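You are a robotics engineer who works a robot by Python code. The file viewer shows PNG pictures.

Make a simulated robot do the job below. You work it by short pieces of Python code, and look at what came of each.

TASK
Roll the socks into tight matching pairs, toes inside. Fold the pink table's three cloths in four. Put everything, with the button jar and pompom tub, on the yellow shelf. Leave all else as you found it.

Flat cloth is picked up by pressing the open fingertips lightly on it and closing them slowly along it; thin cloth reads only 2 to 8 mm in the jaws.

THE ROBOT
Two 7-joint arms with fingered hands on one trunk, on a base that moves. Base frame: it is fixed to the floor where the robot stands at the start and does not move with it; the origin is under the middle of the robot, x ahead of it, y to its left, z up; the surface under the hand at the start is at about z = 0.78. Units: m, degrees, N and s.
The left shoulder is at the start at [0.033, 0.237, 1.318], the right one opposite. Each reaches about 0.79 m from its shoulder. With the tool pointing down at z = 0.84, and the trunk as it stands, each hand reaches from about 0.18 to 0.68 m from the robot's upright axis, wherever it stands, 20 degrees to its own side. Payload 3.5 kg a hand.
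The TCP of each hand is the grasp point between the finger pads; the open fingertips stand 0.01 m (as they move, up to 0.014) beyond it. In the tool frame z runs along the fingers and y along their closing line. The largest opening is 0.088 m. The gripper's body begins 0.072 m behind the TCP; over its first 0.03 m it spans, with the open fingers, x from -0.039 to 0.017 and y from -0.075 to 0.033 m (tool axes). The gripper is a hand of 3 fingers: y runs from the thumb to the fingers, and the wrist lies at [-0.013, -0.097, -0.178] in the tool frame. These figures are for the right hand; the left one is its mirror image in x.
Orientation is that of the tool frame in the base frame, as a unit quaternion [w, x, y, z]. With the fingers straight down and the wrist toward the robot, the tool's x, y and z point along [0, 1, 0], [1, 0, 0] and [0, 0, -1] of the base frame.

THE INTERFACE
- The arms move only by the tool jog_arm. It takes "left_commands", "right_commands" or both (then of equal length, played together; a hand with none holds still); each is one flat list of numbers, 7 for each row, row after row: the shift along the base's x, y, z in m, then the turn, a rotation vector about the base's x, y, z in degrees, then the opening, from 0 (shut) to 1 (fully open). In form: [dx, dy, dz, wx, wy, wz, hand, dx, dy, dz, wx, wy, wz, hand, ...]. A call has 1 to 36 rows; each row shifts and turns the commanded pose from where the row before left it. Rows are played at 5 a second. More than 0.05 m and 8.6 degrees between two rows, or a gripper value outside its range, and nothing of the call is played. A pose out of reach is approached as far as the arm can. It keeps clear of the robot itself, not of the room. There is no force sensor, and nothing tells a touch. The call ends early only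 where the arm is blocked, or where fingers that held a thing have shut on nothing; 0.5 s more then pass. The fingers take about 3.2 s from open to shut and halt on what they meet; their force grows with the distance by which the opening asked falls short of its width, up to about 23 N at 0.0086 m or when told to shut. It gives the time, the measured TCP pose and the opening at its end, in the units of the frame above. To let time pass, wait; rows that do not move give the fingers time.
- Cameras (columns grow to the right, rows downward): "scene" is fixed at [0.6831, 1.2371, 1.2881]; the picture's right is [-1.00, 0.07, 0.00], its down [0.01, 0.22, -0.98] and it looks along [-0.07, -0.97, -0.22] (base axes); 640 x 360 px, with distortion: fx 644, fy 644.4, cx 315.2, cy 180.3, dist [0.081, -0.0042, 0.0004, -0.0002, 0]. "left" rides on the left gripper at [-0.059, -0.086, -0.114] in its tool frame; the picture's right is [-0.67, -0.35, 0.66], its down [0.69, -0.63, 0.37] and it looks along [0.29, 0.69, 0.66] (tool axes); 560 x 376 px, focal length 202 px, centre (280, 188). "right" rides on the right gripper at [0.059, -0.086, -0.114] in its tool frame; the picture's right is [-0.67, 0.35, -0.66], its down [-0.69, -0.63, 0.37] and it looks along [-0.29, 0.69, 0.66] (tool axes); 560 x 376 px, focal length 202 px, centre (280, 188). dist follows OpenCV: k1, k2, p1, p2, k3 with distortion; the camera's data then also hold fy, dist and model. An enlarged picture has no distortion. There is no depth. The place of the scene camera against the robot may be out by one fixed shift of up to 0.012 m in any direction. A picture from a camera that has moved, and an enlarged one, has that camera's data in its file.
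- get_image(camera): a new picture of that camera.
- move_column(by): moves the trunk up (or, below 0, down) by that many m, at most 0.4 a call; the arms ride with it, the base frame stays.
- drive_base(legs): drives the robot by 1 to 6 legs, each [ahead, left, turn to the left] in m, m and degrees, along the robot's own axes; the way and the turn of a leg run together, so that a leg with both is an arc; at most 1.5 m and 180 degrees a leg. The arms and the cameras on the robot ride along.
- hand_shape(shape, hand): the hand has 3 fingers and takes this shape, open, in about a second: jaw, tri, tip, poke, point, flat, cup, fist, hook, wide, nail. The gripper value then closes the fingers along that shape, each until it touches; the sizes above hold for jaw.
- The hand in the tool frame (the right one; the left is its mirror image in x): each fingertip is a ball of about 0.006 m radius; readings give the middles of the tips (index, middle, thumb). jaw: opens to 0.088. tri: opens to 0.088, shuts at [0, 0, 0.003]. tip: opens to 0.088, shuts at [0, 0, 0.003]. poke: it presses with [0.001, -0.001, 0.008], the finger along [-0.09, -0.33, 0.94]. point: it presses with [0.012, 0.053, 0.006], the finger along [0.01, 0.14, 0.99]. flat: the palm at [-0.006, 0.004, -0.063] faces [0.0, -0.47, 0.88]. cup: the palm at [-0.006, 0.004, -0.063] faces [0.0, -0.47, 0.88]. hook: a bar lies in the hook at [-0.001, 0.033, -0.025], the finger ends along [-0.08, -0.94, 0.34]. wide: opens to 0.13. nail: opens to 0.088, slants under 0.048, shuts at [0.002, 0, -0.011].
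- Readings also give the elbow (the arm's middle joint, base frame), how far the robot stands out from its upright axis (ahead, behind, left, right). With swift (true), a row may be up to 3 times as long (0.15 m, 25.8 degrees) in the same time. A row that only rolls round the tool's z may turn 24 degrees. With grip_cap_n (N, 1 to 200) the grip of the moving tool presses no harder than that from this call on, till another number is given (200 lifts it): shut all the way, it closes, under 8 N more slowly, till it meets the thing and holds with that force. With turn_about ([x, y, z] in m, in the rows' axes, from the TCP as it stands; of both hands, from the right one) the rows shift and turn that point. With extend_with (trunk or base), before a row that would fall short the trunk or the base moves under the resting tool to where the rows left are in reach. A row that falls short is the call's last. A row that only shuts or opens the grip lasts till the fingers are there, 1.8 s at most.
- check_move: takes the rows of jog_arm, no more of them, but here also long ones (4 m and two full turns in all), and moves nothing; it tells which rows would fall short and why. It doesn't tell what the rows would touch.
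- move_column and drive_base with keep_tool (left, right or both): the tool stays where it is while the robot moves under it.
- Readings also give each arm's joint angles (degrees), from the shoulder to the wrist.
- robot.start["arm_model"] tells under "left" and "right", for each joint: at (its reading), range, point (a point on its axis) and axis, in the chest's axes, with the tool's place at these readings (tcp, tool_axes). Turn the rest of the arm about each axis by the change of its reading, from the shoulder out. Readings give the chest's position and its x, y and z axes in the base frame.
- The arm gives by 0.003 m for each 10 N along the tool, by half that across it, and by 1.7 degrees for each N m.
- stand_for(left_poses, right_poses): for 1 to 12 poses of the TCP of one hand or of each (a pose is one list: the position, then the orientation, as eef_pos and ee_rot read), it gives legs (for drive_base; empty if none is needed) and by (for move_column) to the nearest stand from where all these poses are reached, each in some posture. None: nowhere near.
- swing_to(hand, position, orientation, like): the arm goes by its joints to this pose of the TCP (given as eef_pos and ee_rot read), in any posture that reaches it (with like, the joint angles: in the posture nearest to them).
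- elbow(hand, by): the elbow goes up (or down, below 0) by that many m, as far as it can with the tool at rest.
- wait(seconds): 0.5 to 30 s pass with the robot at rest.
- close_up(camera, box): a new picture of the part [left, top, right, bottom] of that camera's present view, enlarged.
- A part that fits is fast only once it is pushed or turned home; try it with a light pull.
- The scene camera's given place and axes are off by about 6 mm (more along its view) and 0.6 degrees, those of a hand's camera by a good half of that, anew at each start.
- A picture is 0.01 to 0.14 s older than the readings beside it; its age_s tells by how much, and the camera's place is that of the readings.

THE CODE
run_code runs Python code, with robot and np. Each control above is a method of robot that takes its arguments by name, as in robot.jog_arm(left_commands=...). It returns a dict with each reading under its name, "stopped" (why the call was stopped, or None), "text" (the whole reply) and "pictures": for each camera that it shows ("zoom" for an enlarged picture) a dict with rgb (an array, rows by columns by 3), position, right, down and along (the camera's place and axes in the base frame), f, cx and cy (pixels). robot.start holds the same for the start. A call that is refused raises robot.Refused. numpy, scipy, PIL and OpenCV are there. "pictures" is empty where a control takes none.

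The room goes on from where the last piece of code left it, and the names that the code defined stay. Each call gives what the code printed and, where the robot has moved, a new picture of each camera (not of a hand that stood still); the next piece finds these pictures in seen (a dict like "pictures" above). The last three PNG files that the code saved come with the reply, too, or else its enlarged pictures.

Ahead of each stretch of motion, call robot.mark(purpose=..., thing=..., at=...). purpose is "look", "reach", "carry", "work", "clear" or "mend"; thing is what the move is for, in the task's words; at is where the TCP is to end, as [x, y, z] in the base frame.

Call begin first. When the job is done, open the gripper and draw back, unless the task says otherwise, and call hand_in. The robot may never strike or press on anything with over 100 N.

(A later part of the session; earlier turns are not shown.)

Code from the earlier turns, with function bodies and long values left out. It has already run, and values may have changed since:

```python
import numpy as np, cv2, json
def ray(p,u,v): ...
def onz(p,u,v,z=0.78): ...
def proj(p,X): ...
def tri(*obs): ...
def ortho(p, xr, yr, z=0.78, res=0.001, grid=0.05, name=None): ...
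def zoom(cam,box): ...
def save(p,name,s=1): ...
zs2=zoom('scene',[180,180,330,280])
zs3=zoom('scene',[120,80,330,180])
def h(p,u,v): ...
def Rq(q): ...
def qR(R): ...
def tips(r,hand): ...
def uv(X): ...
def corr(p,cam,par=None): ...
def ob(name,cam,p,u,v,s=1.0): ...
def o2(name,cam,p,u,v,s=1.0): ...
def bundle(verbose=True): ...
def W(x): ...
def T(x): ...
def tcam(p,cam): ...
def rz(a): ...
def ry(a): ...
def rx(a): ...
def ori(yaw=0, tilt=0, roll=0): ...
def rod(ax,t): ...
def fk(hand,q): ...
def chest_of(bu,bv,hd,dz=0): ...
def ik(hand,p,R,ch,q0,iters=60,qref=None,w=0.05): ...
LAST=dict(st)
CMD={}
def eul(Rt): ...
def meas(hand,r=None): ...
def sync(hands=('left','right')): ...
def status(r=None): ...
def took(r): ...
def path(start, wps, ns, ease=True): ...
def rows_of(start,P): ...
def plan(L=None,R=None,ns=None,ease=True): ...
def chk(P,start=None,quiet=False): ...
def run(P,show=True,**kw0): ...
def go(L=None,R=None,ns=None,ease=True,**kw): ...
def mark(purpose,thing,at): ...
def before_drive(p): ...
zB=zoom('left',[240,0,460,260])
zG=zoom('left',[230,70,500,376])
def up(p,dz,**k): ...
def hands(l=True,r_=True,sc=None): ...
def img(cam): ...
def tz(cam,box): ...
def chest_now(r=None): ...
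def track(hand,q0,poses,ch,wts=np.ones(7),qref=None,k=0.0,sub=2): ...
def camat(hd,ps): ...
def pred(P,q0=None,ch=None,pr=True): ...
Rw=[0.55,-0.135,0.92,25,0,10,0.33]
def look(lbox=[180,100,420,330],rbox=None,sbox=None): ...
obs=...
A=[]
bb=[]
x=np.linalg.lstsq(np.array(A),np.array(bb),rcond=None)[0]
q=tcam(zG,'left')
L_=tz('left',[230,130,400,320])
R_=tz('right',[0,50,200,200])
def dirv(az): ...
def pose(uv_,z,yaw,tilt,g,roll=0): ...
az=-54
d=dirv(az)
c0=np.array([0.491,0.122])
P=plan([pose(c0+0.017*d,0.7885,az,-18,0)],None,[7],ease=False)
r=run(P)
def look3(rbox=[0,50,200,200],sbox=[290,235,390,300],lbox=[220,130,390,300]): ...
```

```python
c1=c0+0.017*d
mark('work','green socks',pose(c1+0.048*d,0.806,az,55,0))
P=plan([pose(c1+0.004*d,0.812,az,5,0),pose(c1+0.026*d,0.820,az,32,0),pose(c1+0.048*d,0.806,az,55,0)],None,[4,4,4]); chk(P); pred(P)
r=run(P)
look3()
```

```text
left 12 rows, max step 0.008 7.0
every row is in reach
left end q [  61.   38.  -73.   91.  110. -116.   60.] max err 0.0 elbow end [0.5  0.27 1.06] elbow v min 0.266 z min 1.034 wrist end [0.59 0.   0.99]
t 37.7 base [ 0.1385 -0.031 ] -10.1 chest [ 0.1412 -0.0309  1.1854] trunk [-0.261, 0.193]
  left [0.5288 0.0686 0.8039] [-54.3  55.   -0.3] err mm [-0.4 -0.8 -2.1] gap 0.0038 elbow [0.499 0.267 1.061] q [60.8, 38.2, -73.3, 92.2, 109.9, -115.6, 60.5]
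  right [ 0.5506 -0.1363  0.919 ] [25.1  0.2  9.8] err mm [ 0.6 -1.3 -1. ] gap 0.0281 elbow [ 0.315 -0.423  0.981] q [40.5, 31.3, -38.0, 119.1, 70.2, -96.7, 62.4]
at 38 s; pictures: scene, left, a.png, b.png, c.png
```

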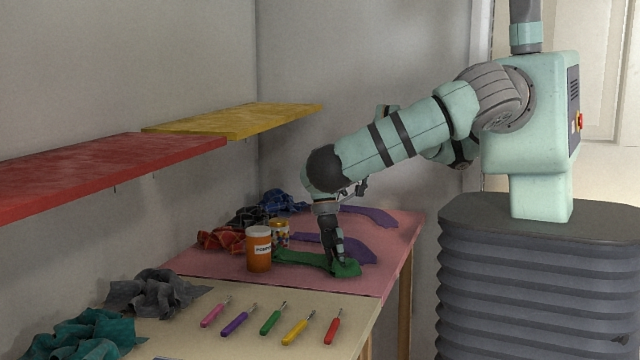

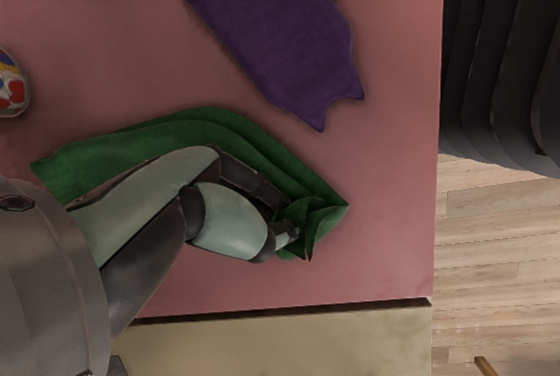

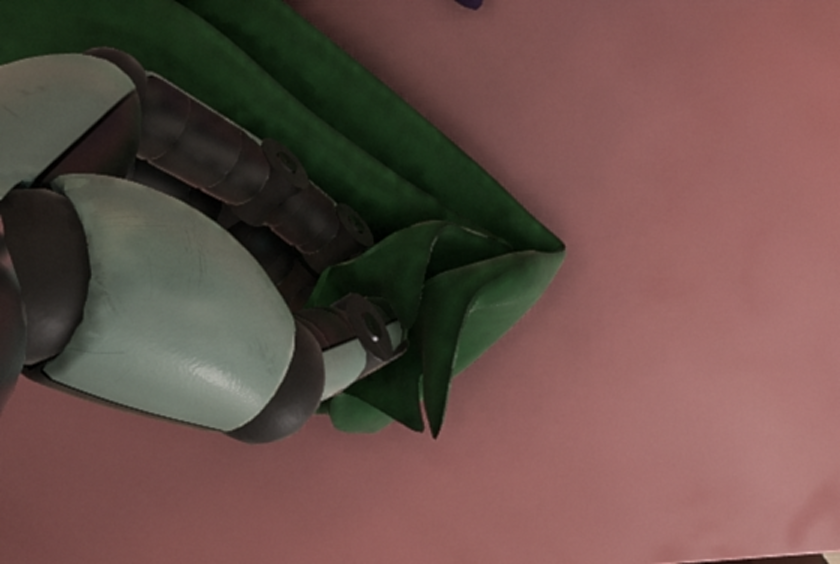

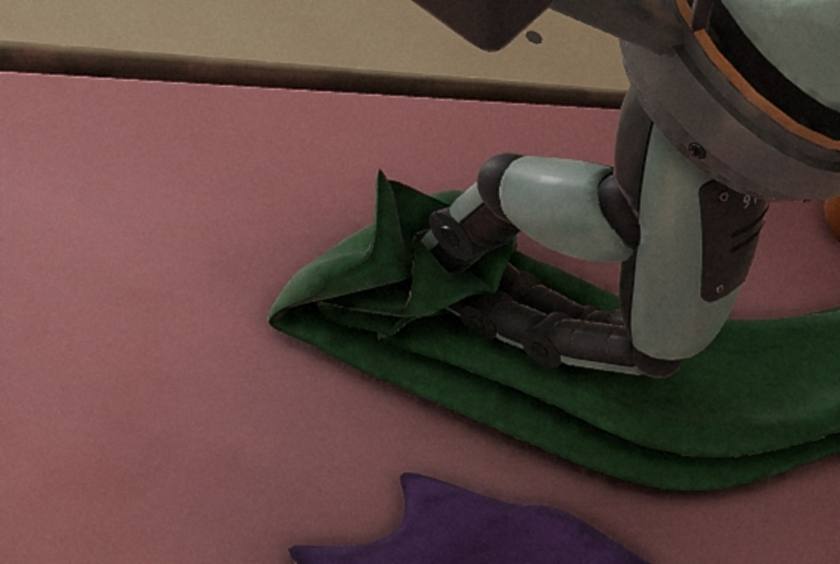

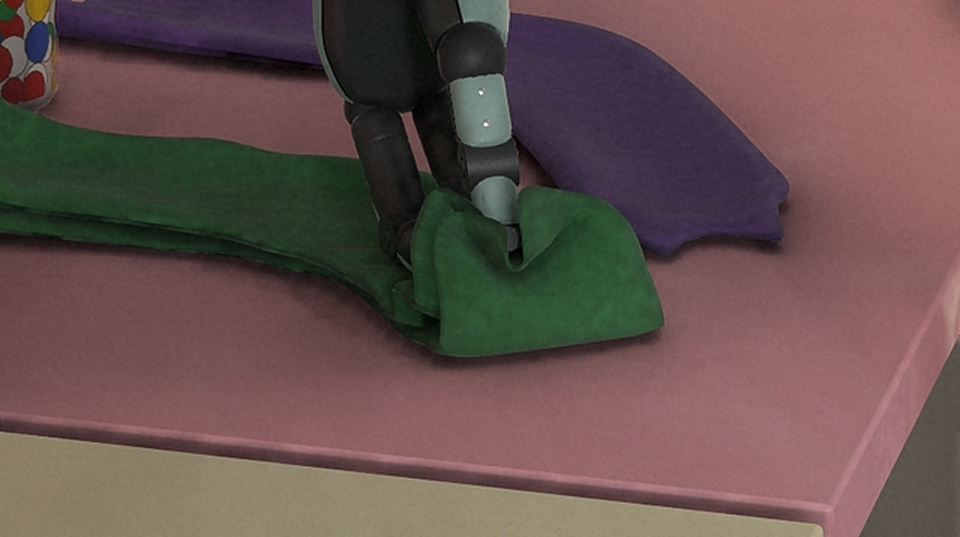

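```python
c2=c1+0.048*d
mark('work','green socks',pose(c2-0.015*d,0.85,az,-20,0.55))
P=plan([pose(c2+0.002*d,0.809,az,55,0.15),pose(c2+0.022*d,0.822,az,52,0.22),pose(c2+0.028*d,0.845,az,35,0.36),pose(c2-0.012*d,0.85,az,-15,0.55)],None,[2,3,3,7]); chk(P)
r=run(P)
look3(lbox=[220,130,420,330])
```

```text
left 15 rows, max step 0.0098 8.7
every row is in reach
Traceback (most recent call last):
  File "code31", line 5, in <module>
    r=run(P)
  File "code10", line 60, in run
    assert np.linalg.norm(rw[:,:3],axis=1).max()<=(0.15 if kw0.get('swift') else 0.05) and np.linalg.norm(rw[:,3:6],axis=1).max()<=(25.8 if kw0.get('swift') else 8.6), ('step too big',hd,np.linalg.norm(rw[:,:3],axis=1).max(),np.linalg.norm(rw[:,3:6],axis=1).max())
           ^^^^^^^^^^^^^^^^^^^^^^^^^^^^^^^^^^^^^^^^^^^^^^^^^^^^^^^^^^^^^^^^^^^^^^^^^^^^^^^^^^^^^^^^^^^^^^^^^^^^^^^^^^^^^^^^^^^^^^^^^^^^^^^^^^^^^^^^^^^^^^^^^^^^^^^^^^^
AssertionError: ('step too big', 'left', np.float64(0.009769228630465837), np.float64(8.696393791660114))
at 38 s; pictures: scene
```

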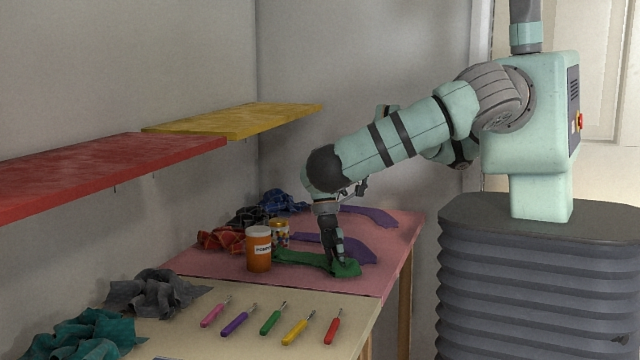

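```python
def plan(L=None,R=None,ns=None,ease=True):
    ns=list(ns)
    for it in range(30):
        P={}
        if L is not None: P['left']=path(CMD['left'],L,ns,ease)
        if R is not None: P['right']=path(CMD['right'],R,ns,ease)
        bad=None
        for hd in P:
            rw=rows_of(CMD[hd],P[hd]); s=np.maximum(np.linalg.norm(rw[:,:3],axis=1)/0.048,np.linalg.norm(rw[:,3:6],axis=1)/8.4)
            if s.max()>1: bad=int(np.argmax(s))
        if bad is None: return P
        ns[int(np.searchsorted(np.cumsum(ns),bad+1))]+=1
    return P
P=plan([pose(c2+0.002*d,0.809,az,55,0.15),pose(c2+0.022*d,0.822,az,52,0.22),pose(c2+0.028*d,0.845,az,35,0.36),pose(c2-0.012*d,0.85,az,-15,0.55)],None,[2,3,3,7])
r=run(P)
look3(lbox=[220,130,420,330])
```

```text
t 41.3 base [ 0.1385 -0.031 ] -10.1 chest [ 0.14   -0.0298  1.1854] trunk [-0.261, 0.193]
  left [0.522  0.0791 0.8482] [-54.2 -15.   -0.1] err mm [-0.2 -0.  -1.8] gap 0.0475 elbow [0.312 0.449 1.037] q [9.5, 64.2, -36.7, 131.7, 44.1, -40.7, 30.4]
  right [ 0.5506 -0.1356  0.919 ] [25.   0.2  9.7] err mm [ 0.6 -0.6 -1. ] gap 0.0281 elbow [ 0.315 -0.422  0.981] q [40.5, 31.3, -38.0, 118.8, 70.2, -96.5, 62.2]
at 41 s; pictures: scene, left, a.png, b.png, c.png
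```

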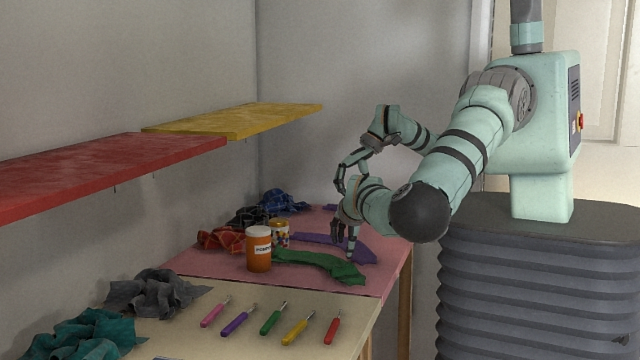

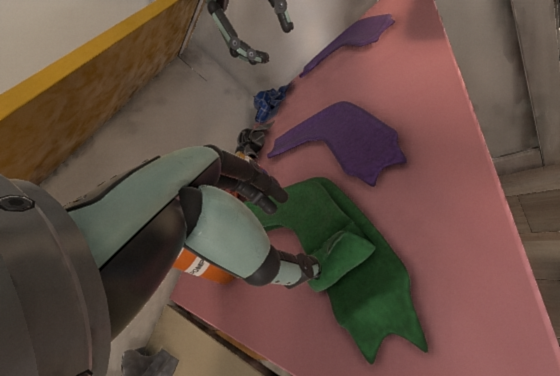

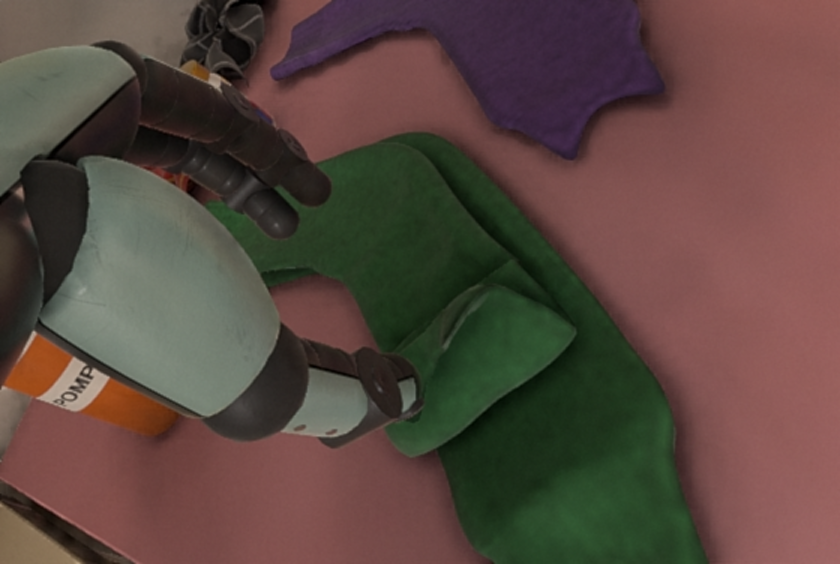

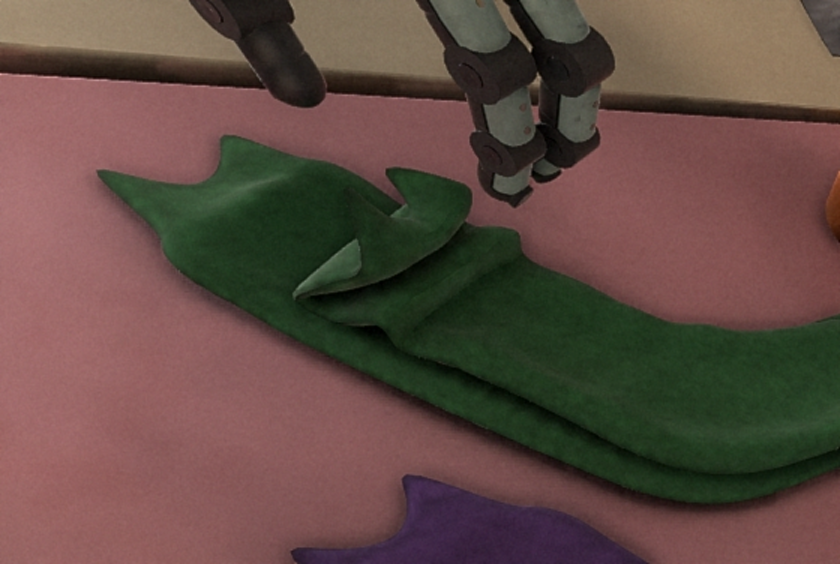

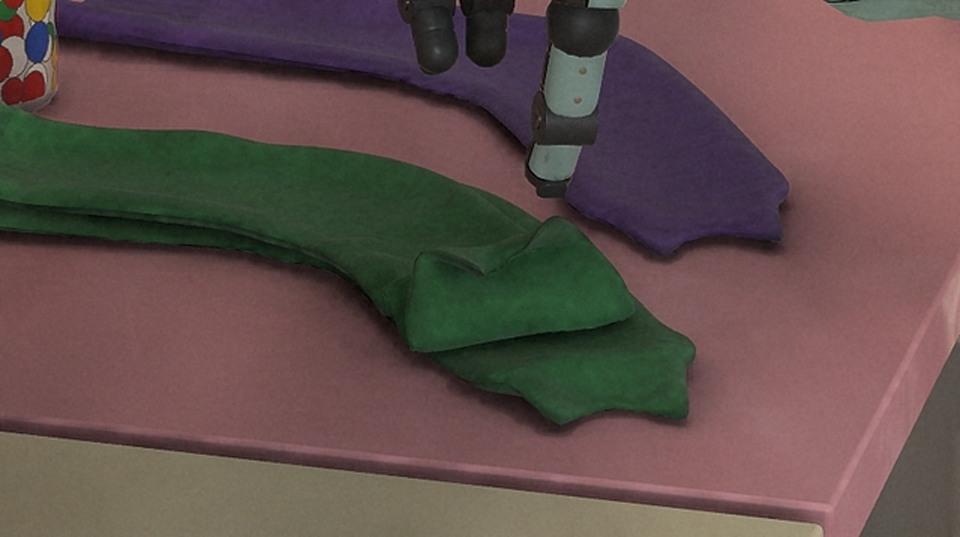

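```python
L_=tz('left',[280,200,460,376]); R_=tz('right',[0,50,170,170]); S_=tz('scene',[315,250,380,295])
save(L_,'a.png',2); save(R_,'b.png',2); save(S_,'c.png',2)
```

```text
at 41 s; pictures: a.png, b.png, c.png
```

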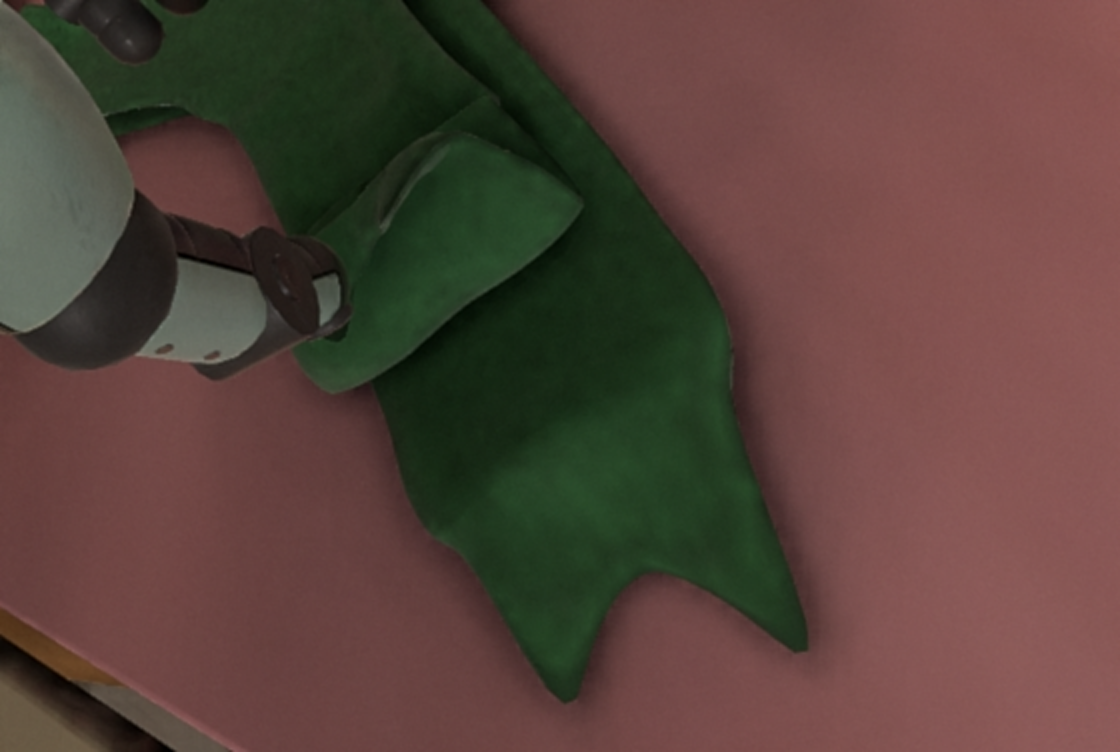

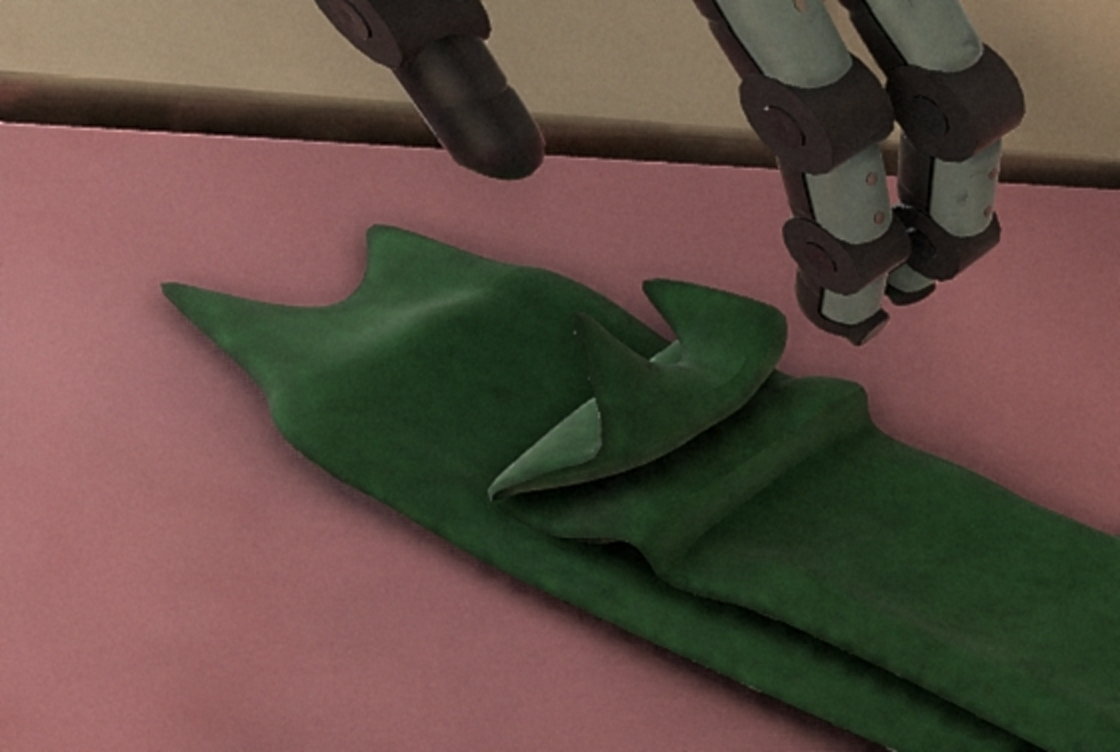

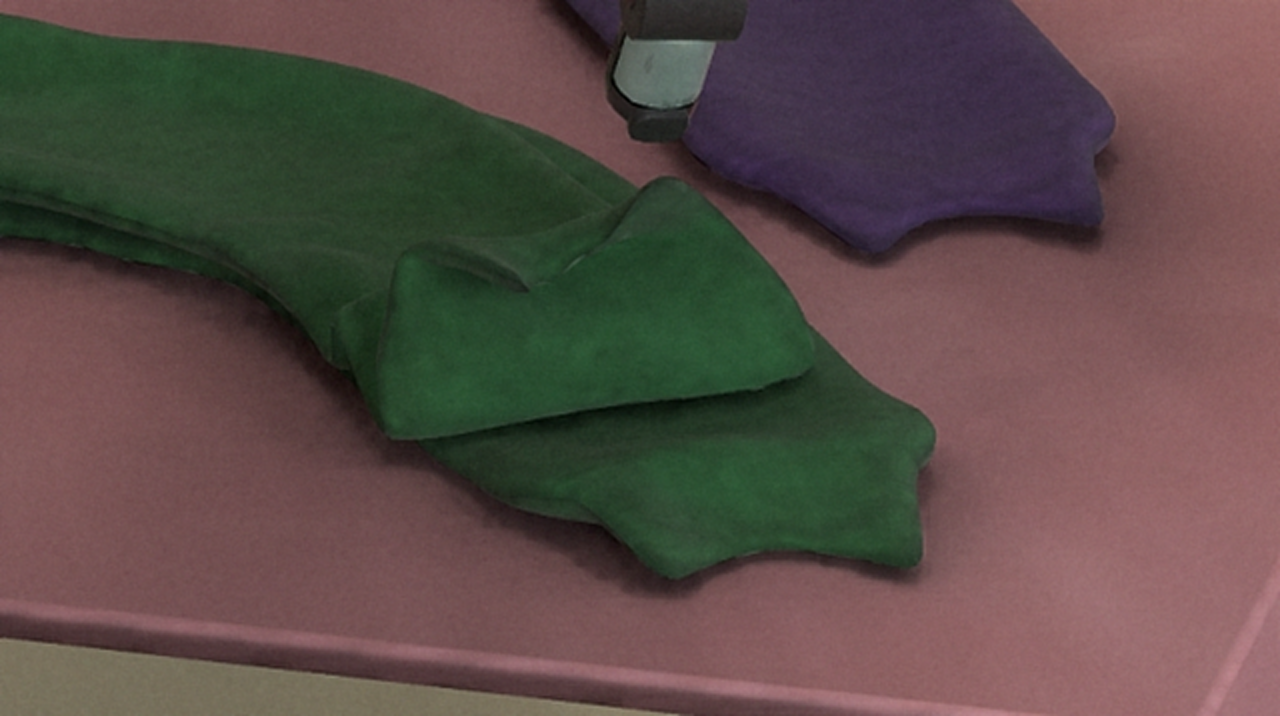

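```python
o0=np.array([0.4765,0.1365])
def sl(X,o=None,a=None):
    o=o0 if o is None else o; dd=dirv(az if a is None else a); n=np.array([-dd[1],dd[0]])
    return np.round([(X[:2]-o)@dd*1000,(X[:2]-o)@n*1000,(X[2]-0.782)*1000])
for n,obs in dict(tipR=[h(L_,803,650),h(R_,163,286),h(S_,918,565)],tipL=[h(L_,567,701),h(R_,371,229),h(S_,673,578)],notch=[h(L_,650,572),h(R_,345,300),h(S_,785,552)],
  foldR=[h(L_,582,205),h(R_,491,496),h(S_,812,366)],foldL=[h(L_,333,391),h(S_,392,437)],topL=[h(R_,783,315),h(S_,405,250)],topR=[h(R_,610,440),h(S_,665,178),h(L_,455,133)],ridgeL=[h(R_,862,386),h(S_,337,315)],ridgeR=[h(R_,635,543),h(L_,497,98)]).items():
    X,e=tri(*obs); print(n,X,sl(X),e)
```

```text
tipR [0.4637 0.1289 0.7849] [ -1. -15.   3.] [0.0009, 0.0003, 0.0007]
tipL [0.4934 0.1428 0.7852] [ 5. 17.  3.] [0.0008, 0.0004, 0.0006]
notch [0.4833 0.1254 0.7837] [13. -1.  2.] [0.0007, 0.0018, 0.0016]
foldR [0.49   0.0736 0.7902] [ 59. -26.   8.] [0.0006, 0.0003, 0.0006]
foldL [0.541  0.1082 0.7873] [61. 36.  5.] [0.0009, 0.0009]
topL [0.5422 0.0959 0.8091] [72. 29. 27.] [0.0004, 0.0004]
topR [0.5077 0.0667 0.8104] [ 75. -16.  28.] [0.0017, 0.0051, 0.0035]
ridgeL [0.5536 0.0891 0.7962] [84. 35. 14.] [0.0004, 0.0004]
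ridgeR [0.504  0.0542 0.7979] [ 83. -26.  16.] [0.0003, 0.0003]
at 41 s; pictures: none, as the robot has not moved
```

```python
def sp(s,z,tilt,g,l=0,a=None,o=None,roll=0):
    o=o0 if o is None else o; a=az if a is None else a; dd=dirv(a); n=np.array([-dd[1],dd[0]])
    return pose(o+dd*s/1000+n*l/1000,0.782+z/1000,a,tilt,g,roll)
mark('mend','green socks',sp(108,24,35,0))
go([sp(26,35,-8,0.28),sp(25.5,6.5,-5,0.25)],None,[4,4],show=False)
r=go([sp(36,6.5,-15,0)],None,[5],ease=False); print(r['left_fingertips'])
if r['left_finger_gap']>0.001:
    r=go([sp(42,33,5,0,l=1),sp(76,48,24,0,l=4),sp(110,25,35,0,l=5)],None,[4,4,4])
look3(rbox=[10,50,210,200])
```

```text
t 44.8 base [ 0.1385 -0.031 ] -10.1 chest [ 0.1398 -0.03    1.1855] trunk [-0.261, 0.193]
  left [0.4982 0.1072 0.7877] [-54.  -15.1   0.2] err mm [ 0.5 -0.2 -0.8] gap 0.0065 elbow [0.273 0.454 1.028] q [0.4, 62.9, -38.4, 125.2, 35.1, -28.0, 22.8]
  right [ 0.5506 -0.1358  0.919 ] [25.   0.2  9.7] err mm [ 0.6 -0.8 -1. ] gap 0.0281 elbow [ 0.315 -0.422  0.981] q [40.5, 31.3, -38.0, 118.7, 70.2, -96.5, 62.2]
[[-0.0105, 0.0049, 0.0009], [0.0086, 0.0037, 0.0014], [-0.0018, -0.0016, -0.001]]
t 47.9 base [ 0.1385 -0.031 ] -10.1 chest [ 0.141  -0.0306  1.1854] trunk [-0.261, 0.193]
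  left [0.5453 0.0502 0.805 ] [-54.   34.9  -0. ] err mm [ 0.1 -0.2 -2. ] gap 0.0019 elbow [0.472 0.31  1.04 ] q [51.0, 43.5, -61.9, 103.9, 90.5, -102.1, 53.5]
  right [ 0.5505 -0.1361  0.919 ] [25.   0.2  9.7] err mm [ 0.5 -1.1 -1. ] gap 0.0281 elbow [ 0.315 -0.423  0.981] q [40.5, 31.3, -38.0, 119.0, 70.2, -96.7, 62.4]
at 48 s; pictures: scene, left, a.png, b.png, c.png
```

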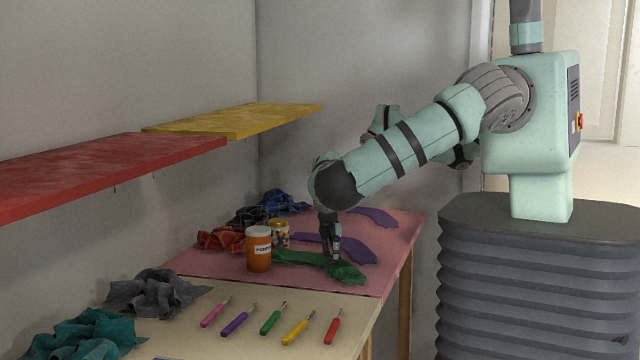

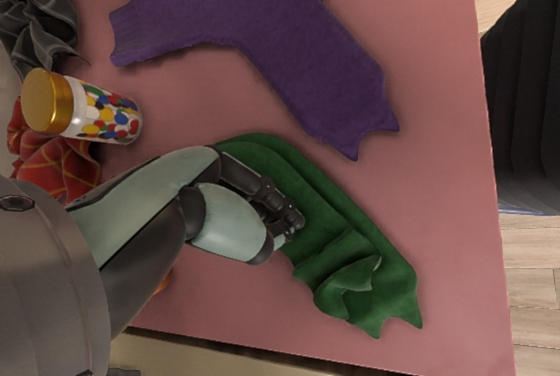

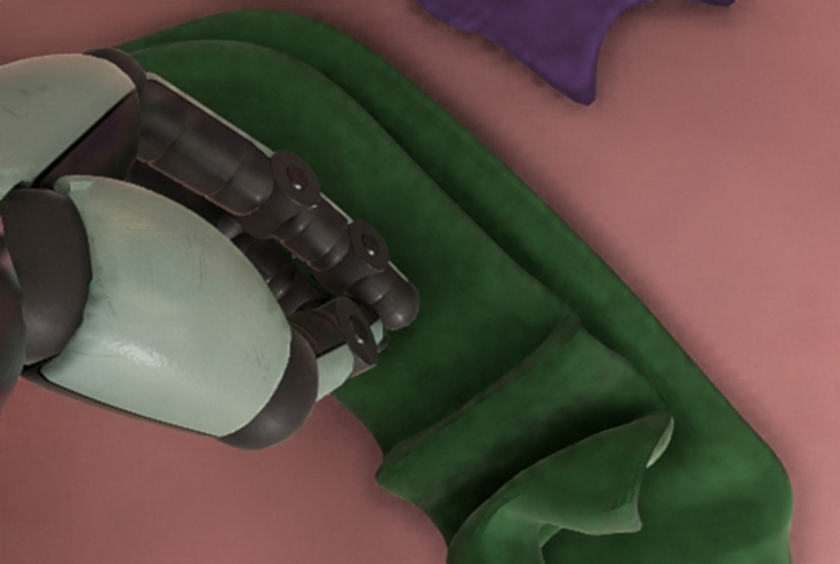

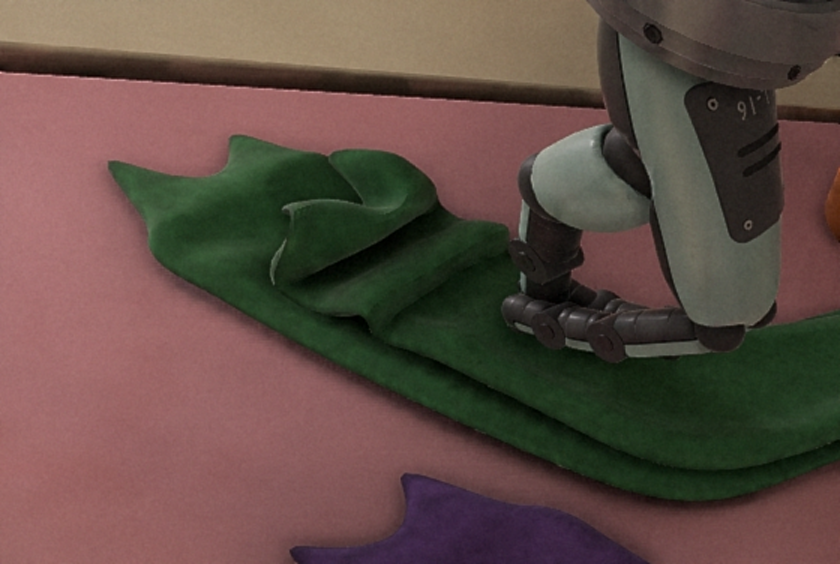

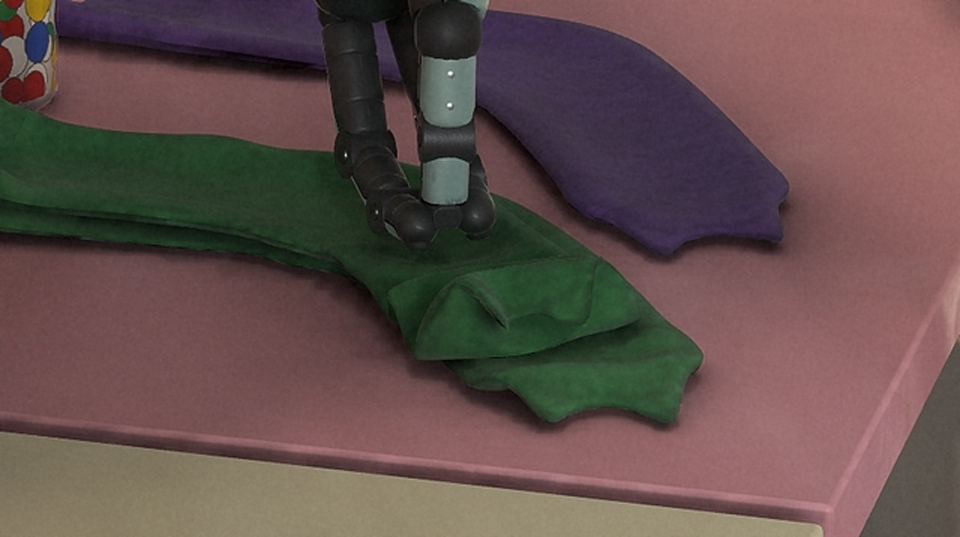

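```python
mark('mend','green socks',sp(45,6.5,-18,0))
go([sp(92,46,20,0.22,l=4),sp(54,44,-6,0.42,l=2),sp(47,14,-8,0.42,l=2),sp(30,12.5,-8,0.42,l=1),sp(29,8.5,-8,0.42,l=1)],None,[4,4,4,3,1],grip_cap_n=10)
look3(rbox=[10,50,210,200])
```

```text
t 51.5 base [ 0.1385 -0.031 ] -10.1 chest [ 0.1392 -0.0306  1.1848] trunk [-0.261, 0.193]
  left [0.4946 0.1125 0.793 ] [-54.1  -8.    0.1] err mm [ 0.2 -1.1  2.5] gap 0.0354 elbow [0.291 0.454 1.036] q [4.5, 64.9, -39.5, 128.0, 42.4, -39.5, 26.6]
  right [ 0.5501 -0.1363  0.919 ] [25.   0.2  9.8] err mm [ 0.1 -1.3 -1. ] gap 0.0281 elbow [ 0.315 -0.423  0.981] q [40.6, 31.3, -37.9, 118.8, 70.3, -96.6, 62.2]
at 51 s; pictures: scene, left, a.png, b.png, c.png
```

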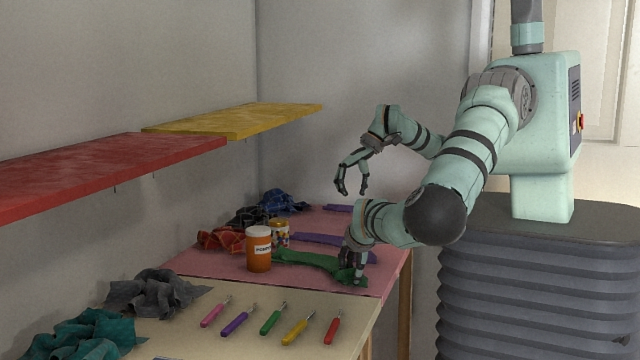

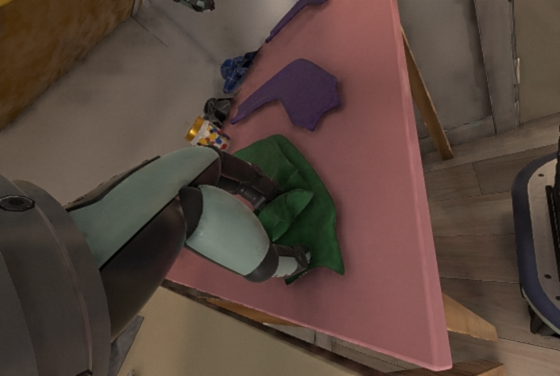

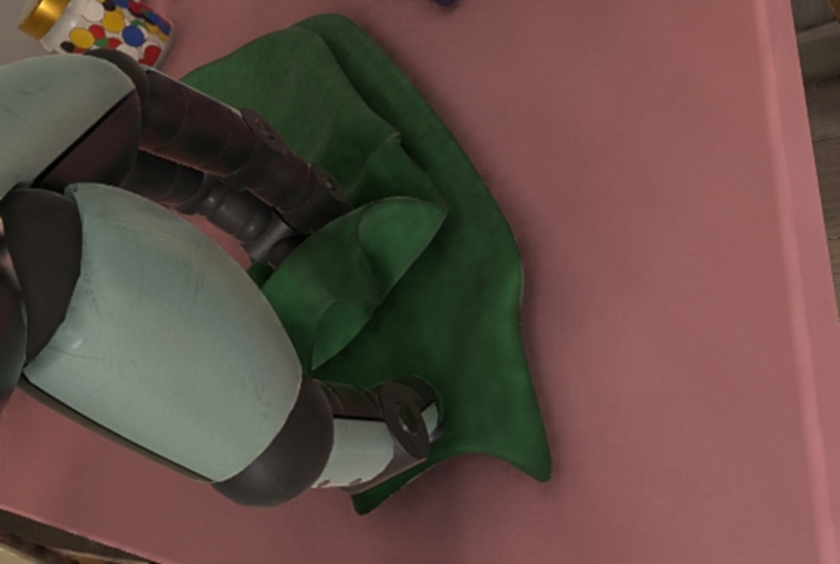

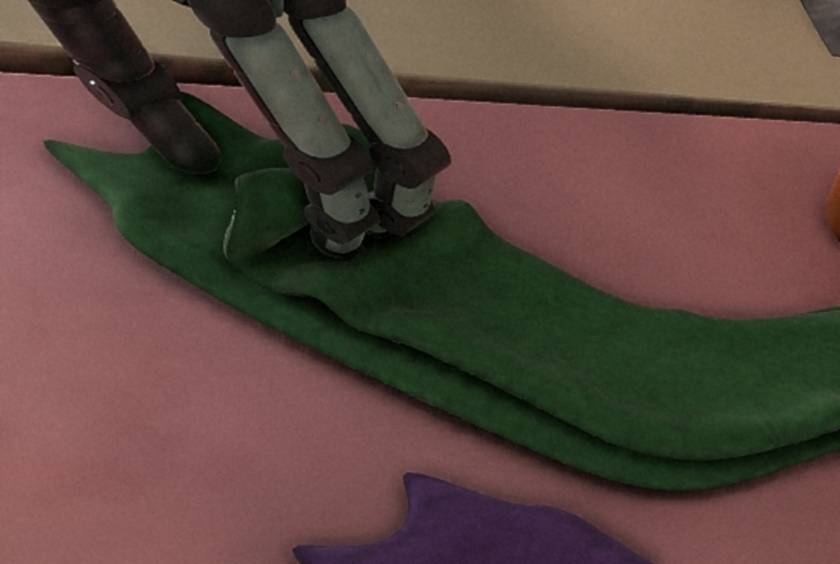

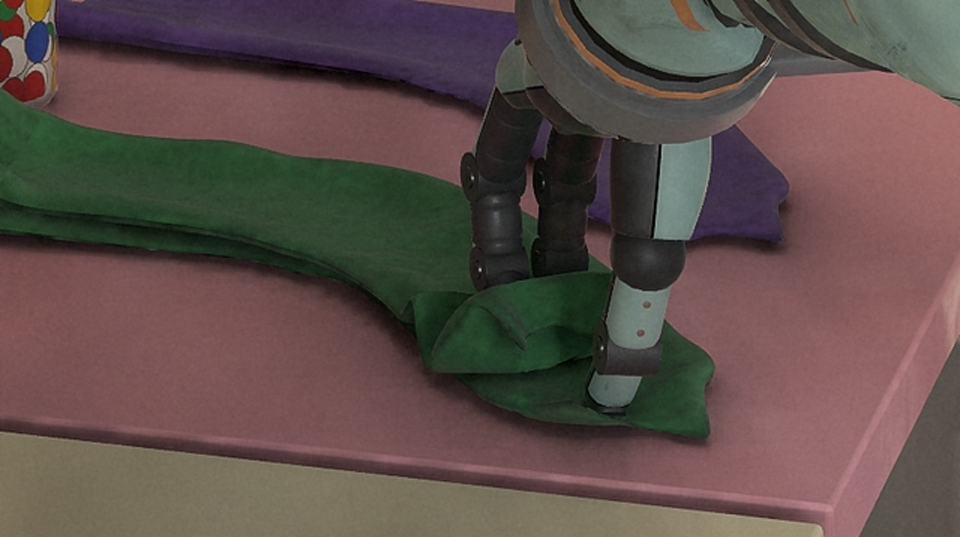

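```python
mark('work','green socks',sp(88,24,50,0))
r=go([sp(45,6.5,-18,0,l=1)],None,[7],ease=False,grip_cap_n=10); print(r['left_fingertips'])
look3(rbox=[10,50,210,200])
```

```text
t 53.4 base [ 0.1385 -0.031 ] -10.1 chest [ 0.1381 -0.0301  1.1848] trunk [-0.261, 0.193]
  left [0.503  0.1007 0.7926] [-54.  -18.2   0. ] err mm [-0.7 -0.   4.1] gap 0.0 elbow [0.27  0.451 1.023] q [-0.1, 61.8, -37.4, 124.3, 34.9, -24.6, 20.5]
  right [ 0.5498 -0.136   0.9192] [25.   0.2  9.7] err mm [-0.2 -1.  -0.8] gap 0.0281 elbow [ 0.316 -0.423  0.981] q [40.6, 31.3, -37.9, 118.6, 70.3, -96.5, 62.1]
[[-0.0059, 0.0063, 0.0049], [0.0083, 0.0061, 0.0055], [-0.0002, -0.0061, 0.0018]]
at 54 s; pictures: scene, left, a.png, b.png, c.png
```

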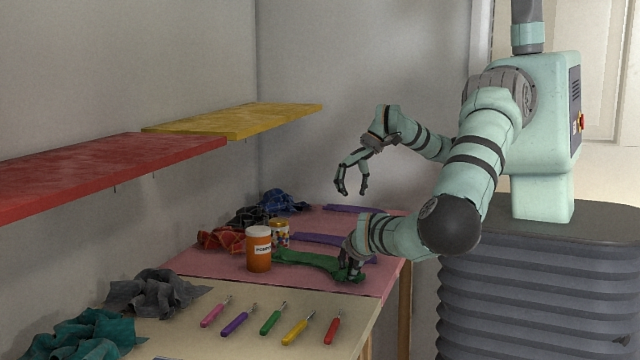

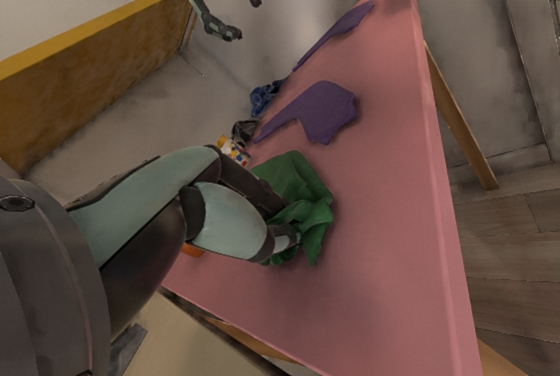

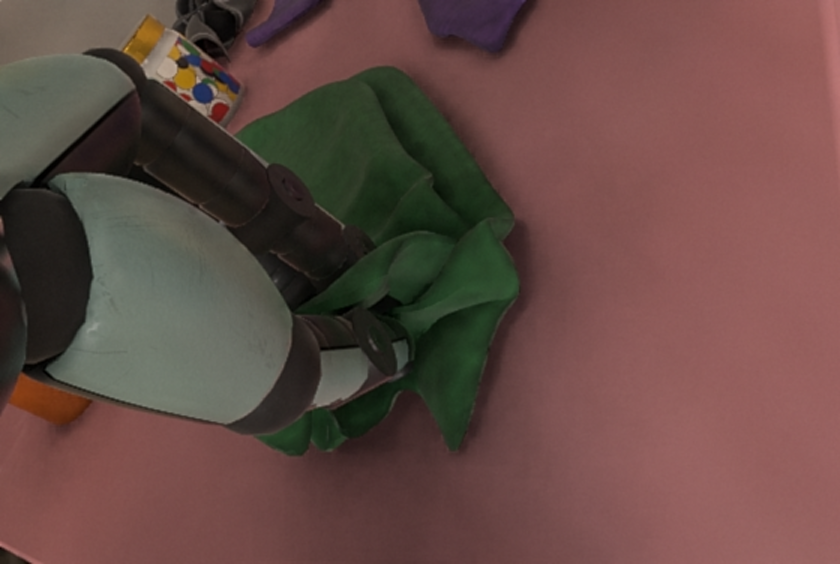

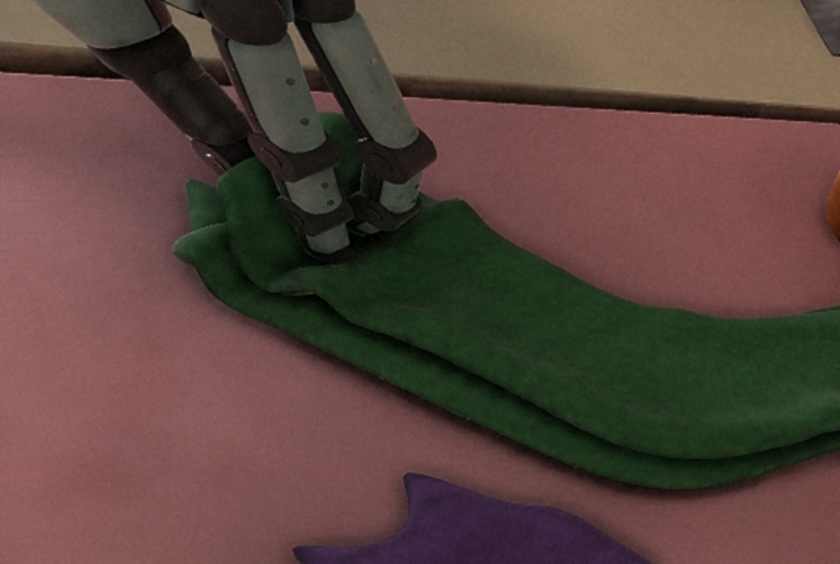

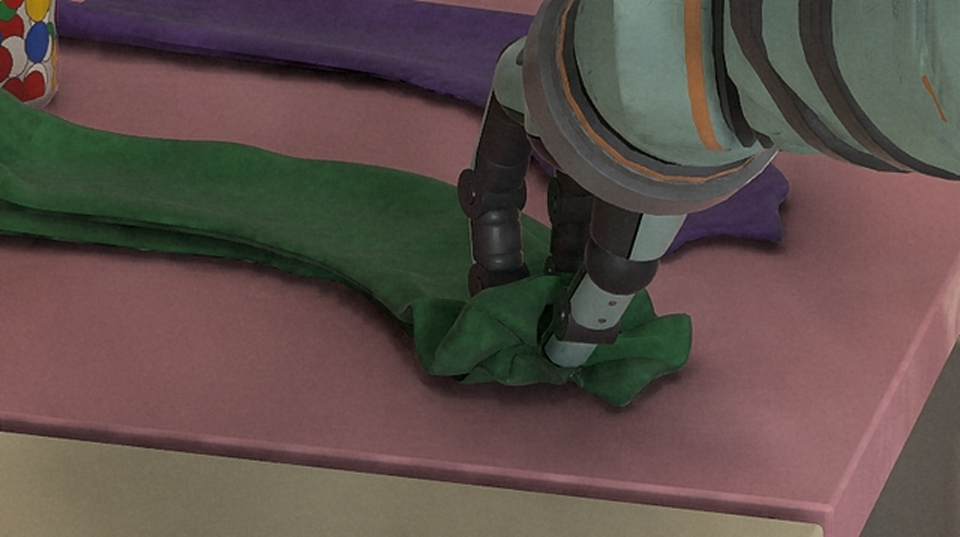

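```python
r=go([sp(49,30,3,0,l=1),sp(72,40,27,0,l=2),sp(96,22,45,0,l=3)],None,[4,4,4]); print(r['left_fingertips'])
look3(rbox=[10,50,210,200])
```

```text
t 59.0 base [ 0.1385 -0.031 ] -10.1 chest [ 0.1413 -0.0308  1.1847] trunk [-0.261, 0.193]
  left [0.5363 0.0604 0.8019] [-54.2  44.6  -0.1] err mm [ 0.9 -0.2 -2.1] gap 0.0 elbow [0.484 0.291 1.045] q [54.8, 41.0, -65.9, 98.8, 99.5, -110.2, 57.3]
  right [ 0.5506 -0.1366  0.9187] [25.   0.2  9.8] err mm [ 0.6 -1.6 -1.3] gap 0.0281 elbow [ 0.315 -0.423  0.981] q [40.5, 31.4, -37.9, 119.1, 70.3, -96.7, 62.5]
[[-0.0046, 0.0052, 0.0041], [0.0096, 0.0042, 0.0032], [-0.0002, -0.0061, 0.0018]]
at 59 s; pictures: scene, left, a.png, b.png, c.png
```

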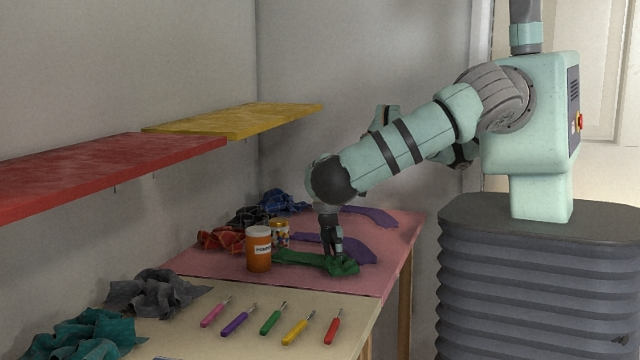

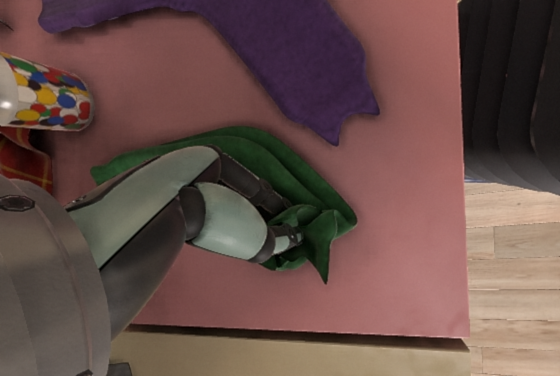

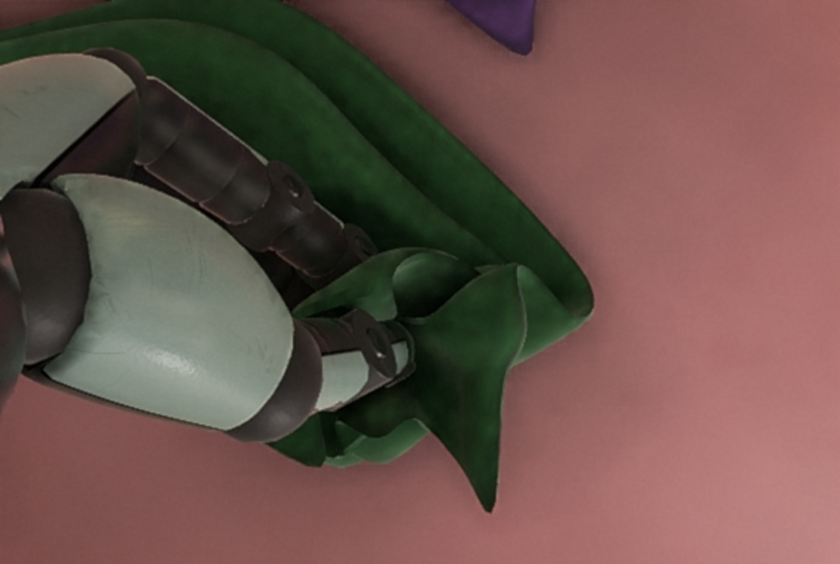

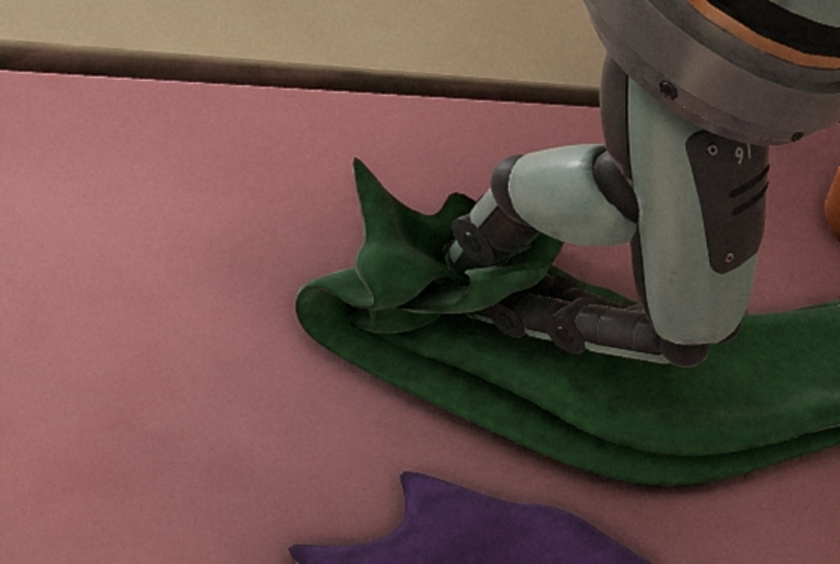

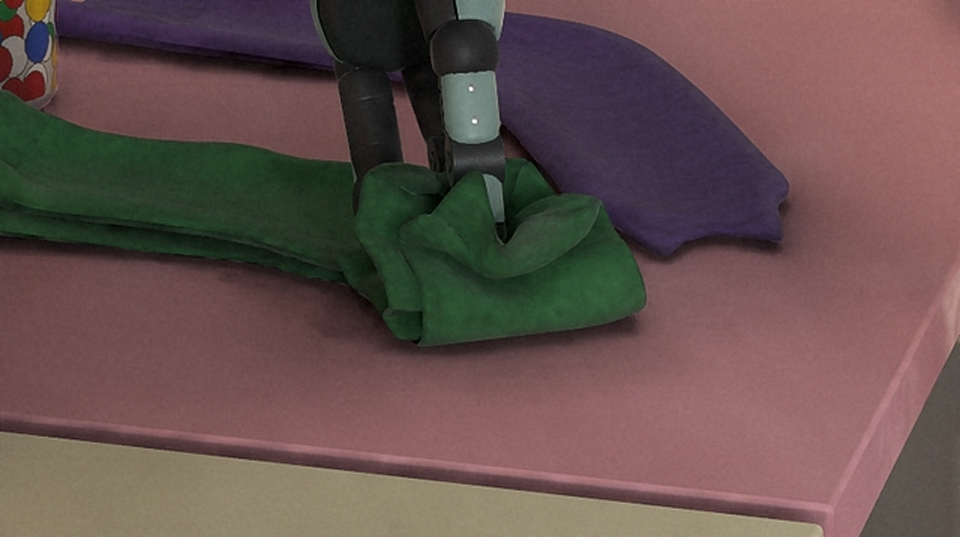

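```python
mark('work','green socks',sp(85,62,-25,0.7,l=3))
r=go([sp(99,22,42,0.13,l=3),sp(135,22,32,0.16,l=3),sp(146,42,22,0.34,l=3),sp(120,62,0,0.55,l=3),sp(92,64,-22,0.7,l=3)],None,[2,5,3,4,4],grip_cap_n=10)
look3(rbox=[10,50,210,200],lbox=[250,150,430,330])
```

```text
t 63.4 base [ 0.1385 -0.031 ] -10.1 chest [ 0.1404 -0.03    1.1845] trunk [-0.261, 0.193]
  left [0.5334 0.0639 0.8437] [-54.  -21.9   0.1] err mm [ 0.4  0.1 -2.3] gap 0.0594 elbow [0.295 0.438 1.011] q [6.0, 58.7, -34.4, 128.3, 39.8, -33.3, 24.1]
  right [ 0.5507 -0.136   0.9187] [25.   0.2  9.7] err mm [ 0.7 -1.  -1.3] gap 0.0281 elbow [ 0.315 -0.423  0.981] q [40.6, 31.4, -37.9, 119.0, 70.4, -96.7, 62.3]
at 63 s; pictures: scene, left, a.png, b.png, c.png
```

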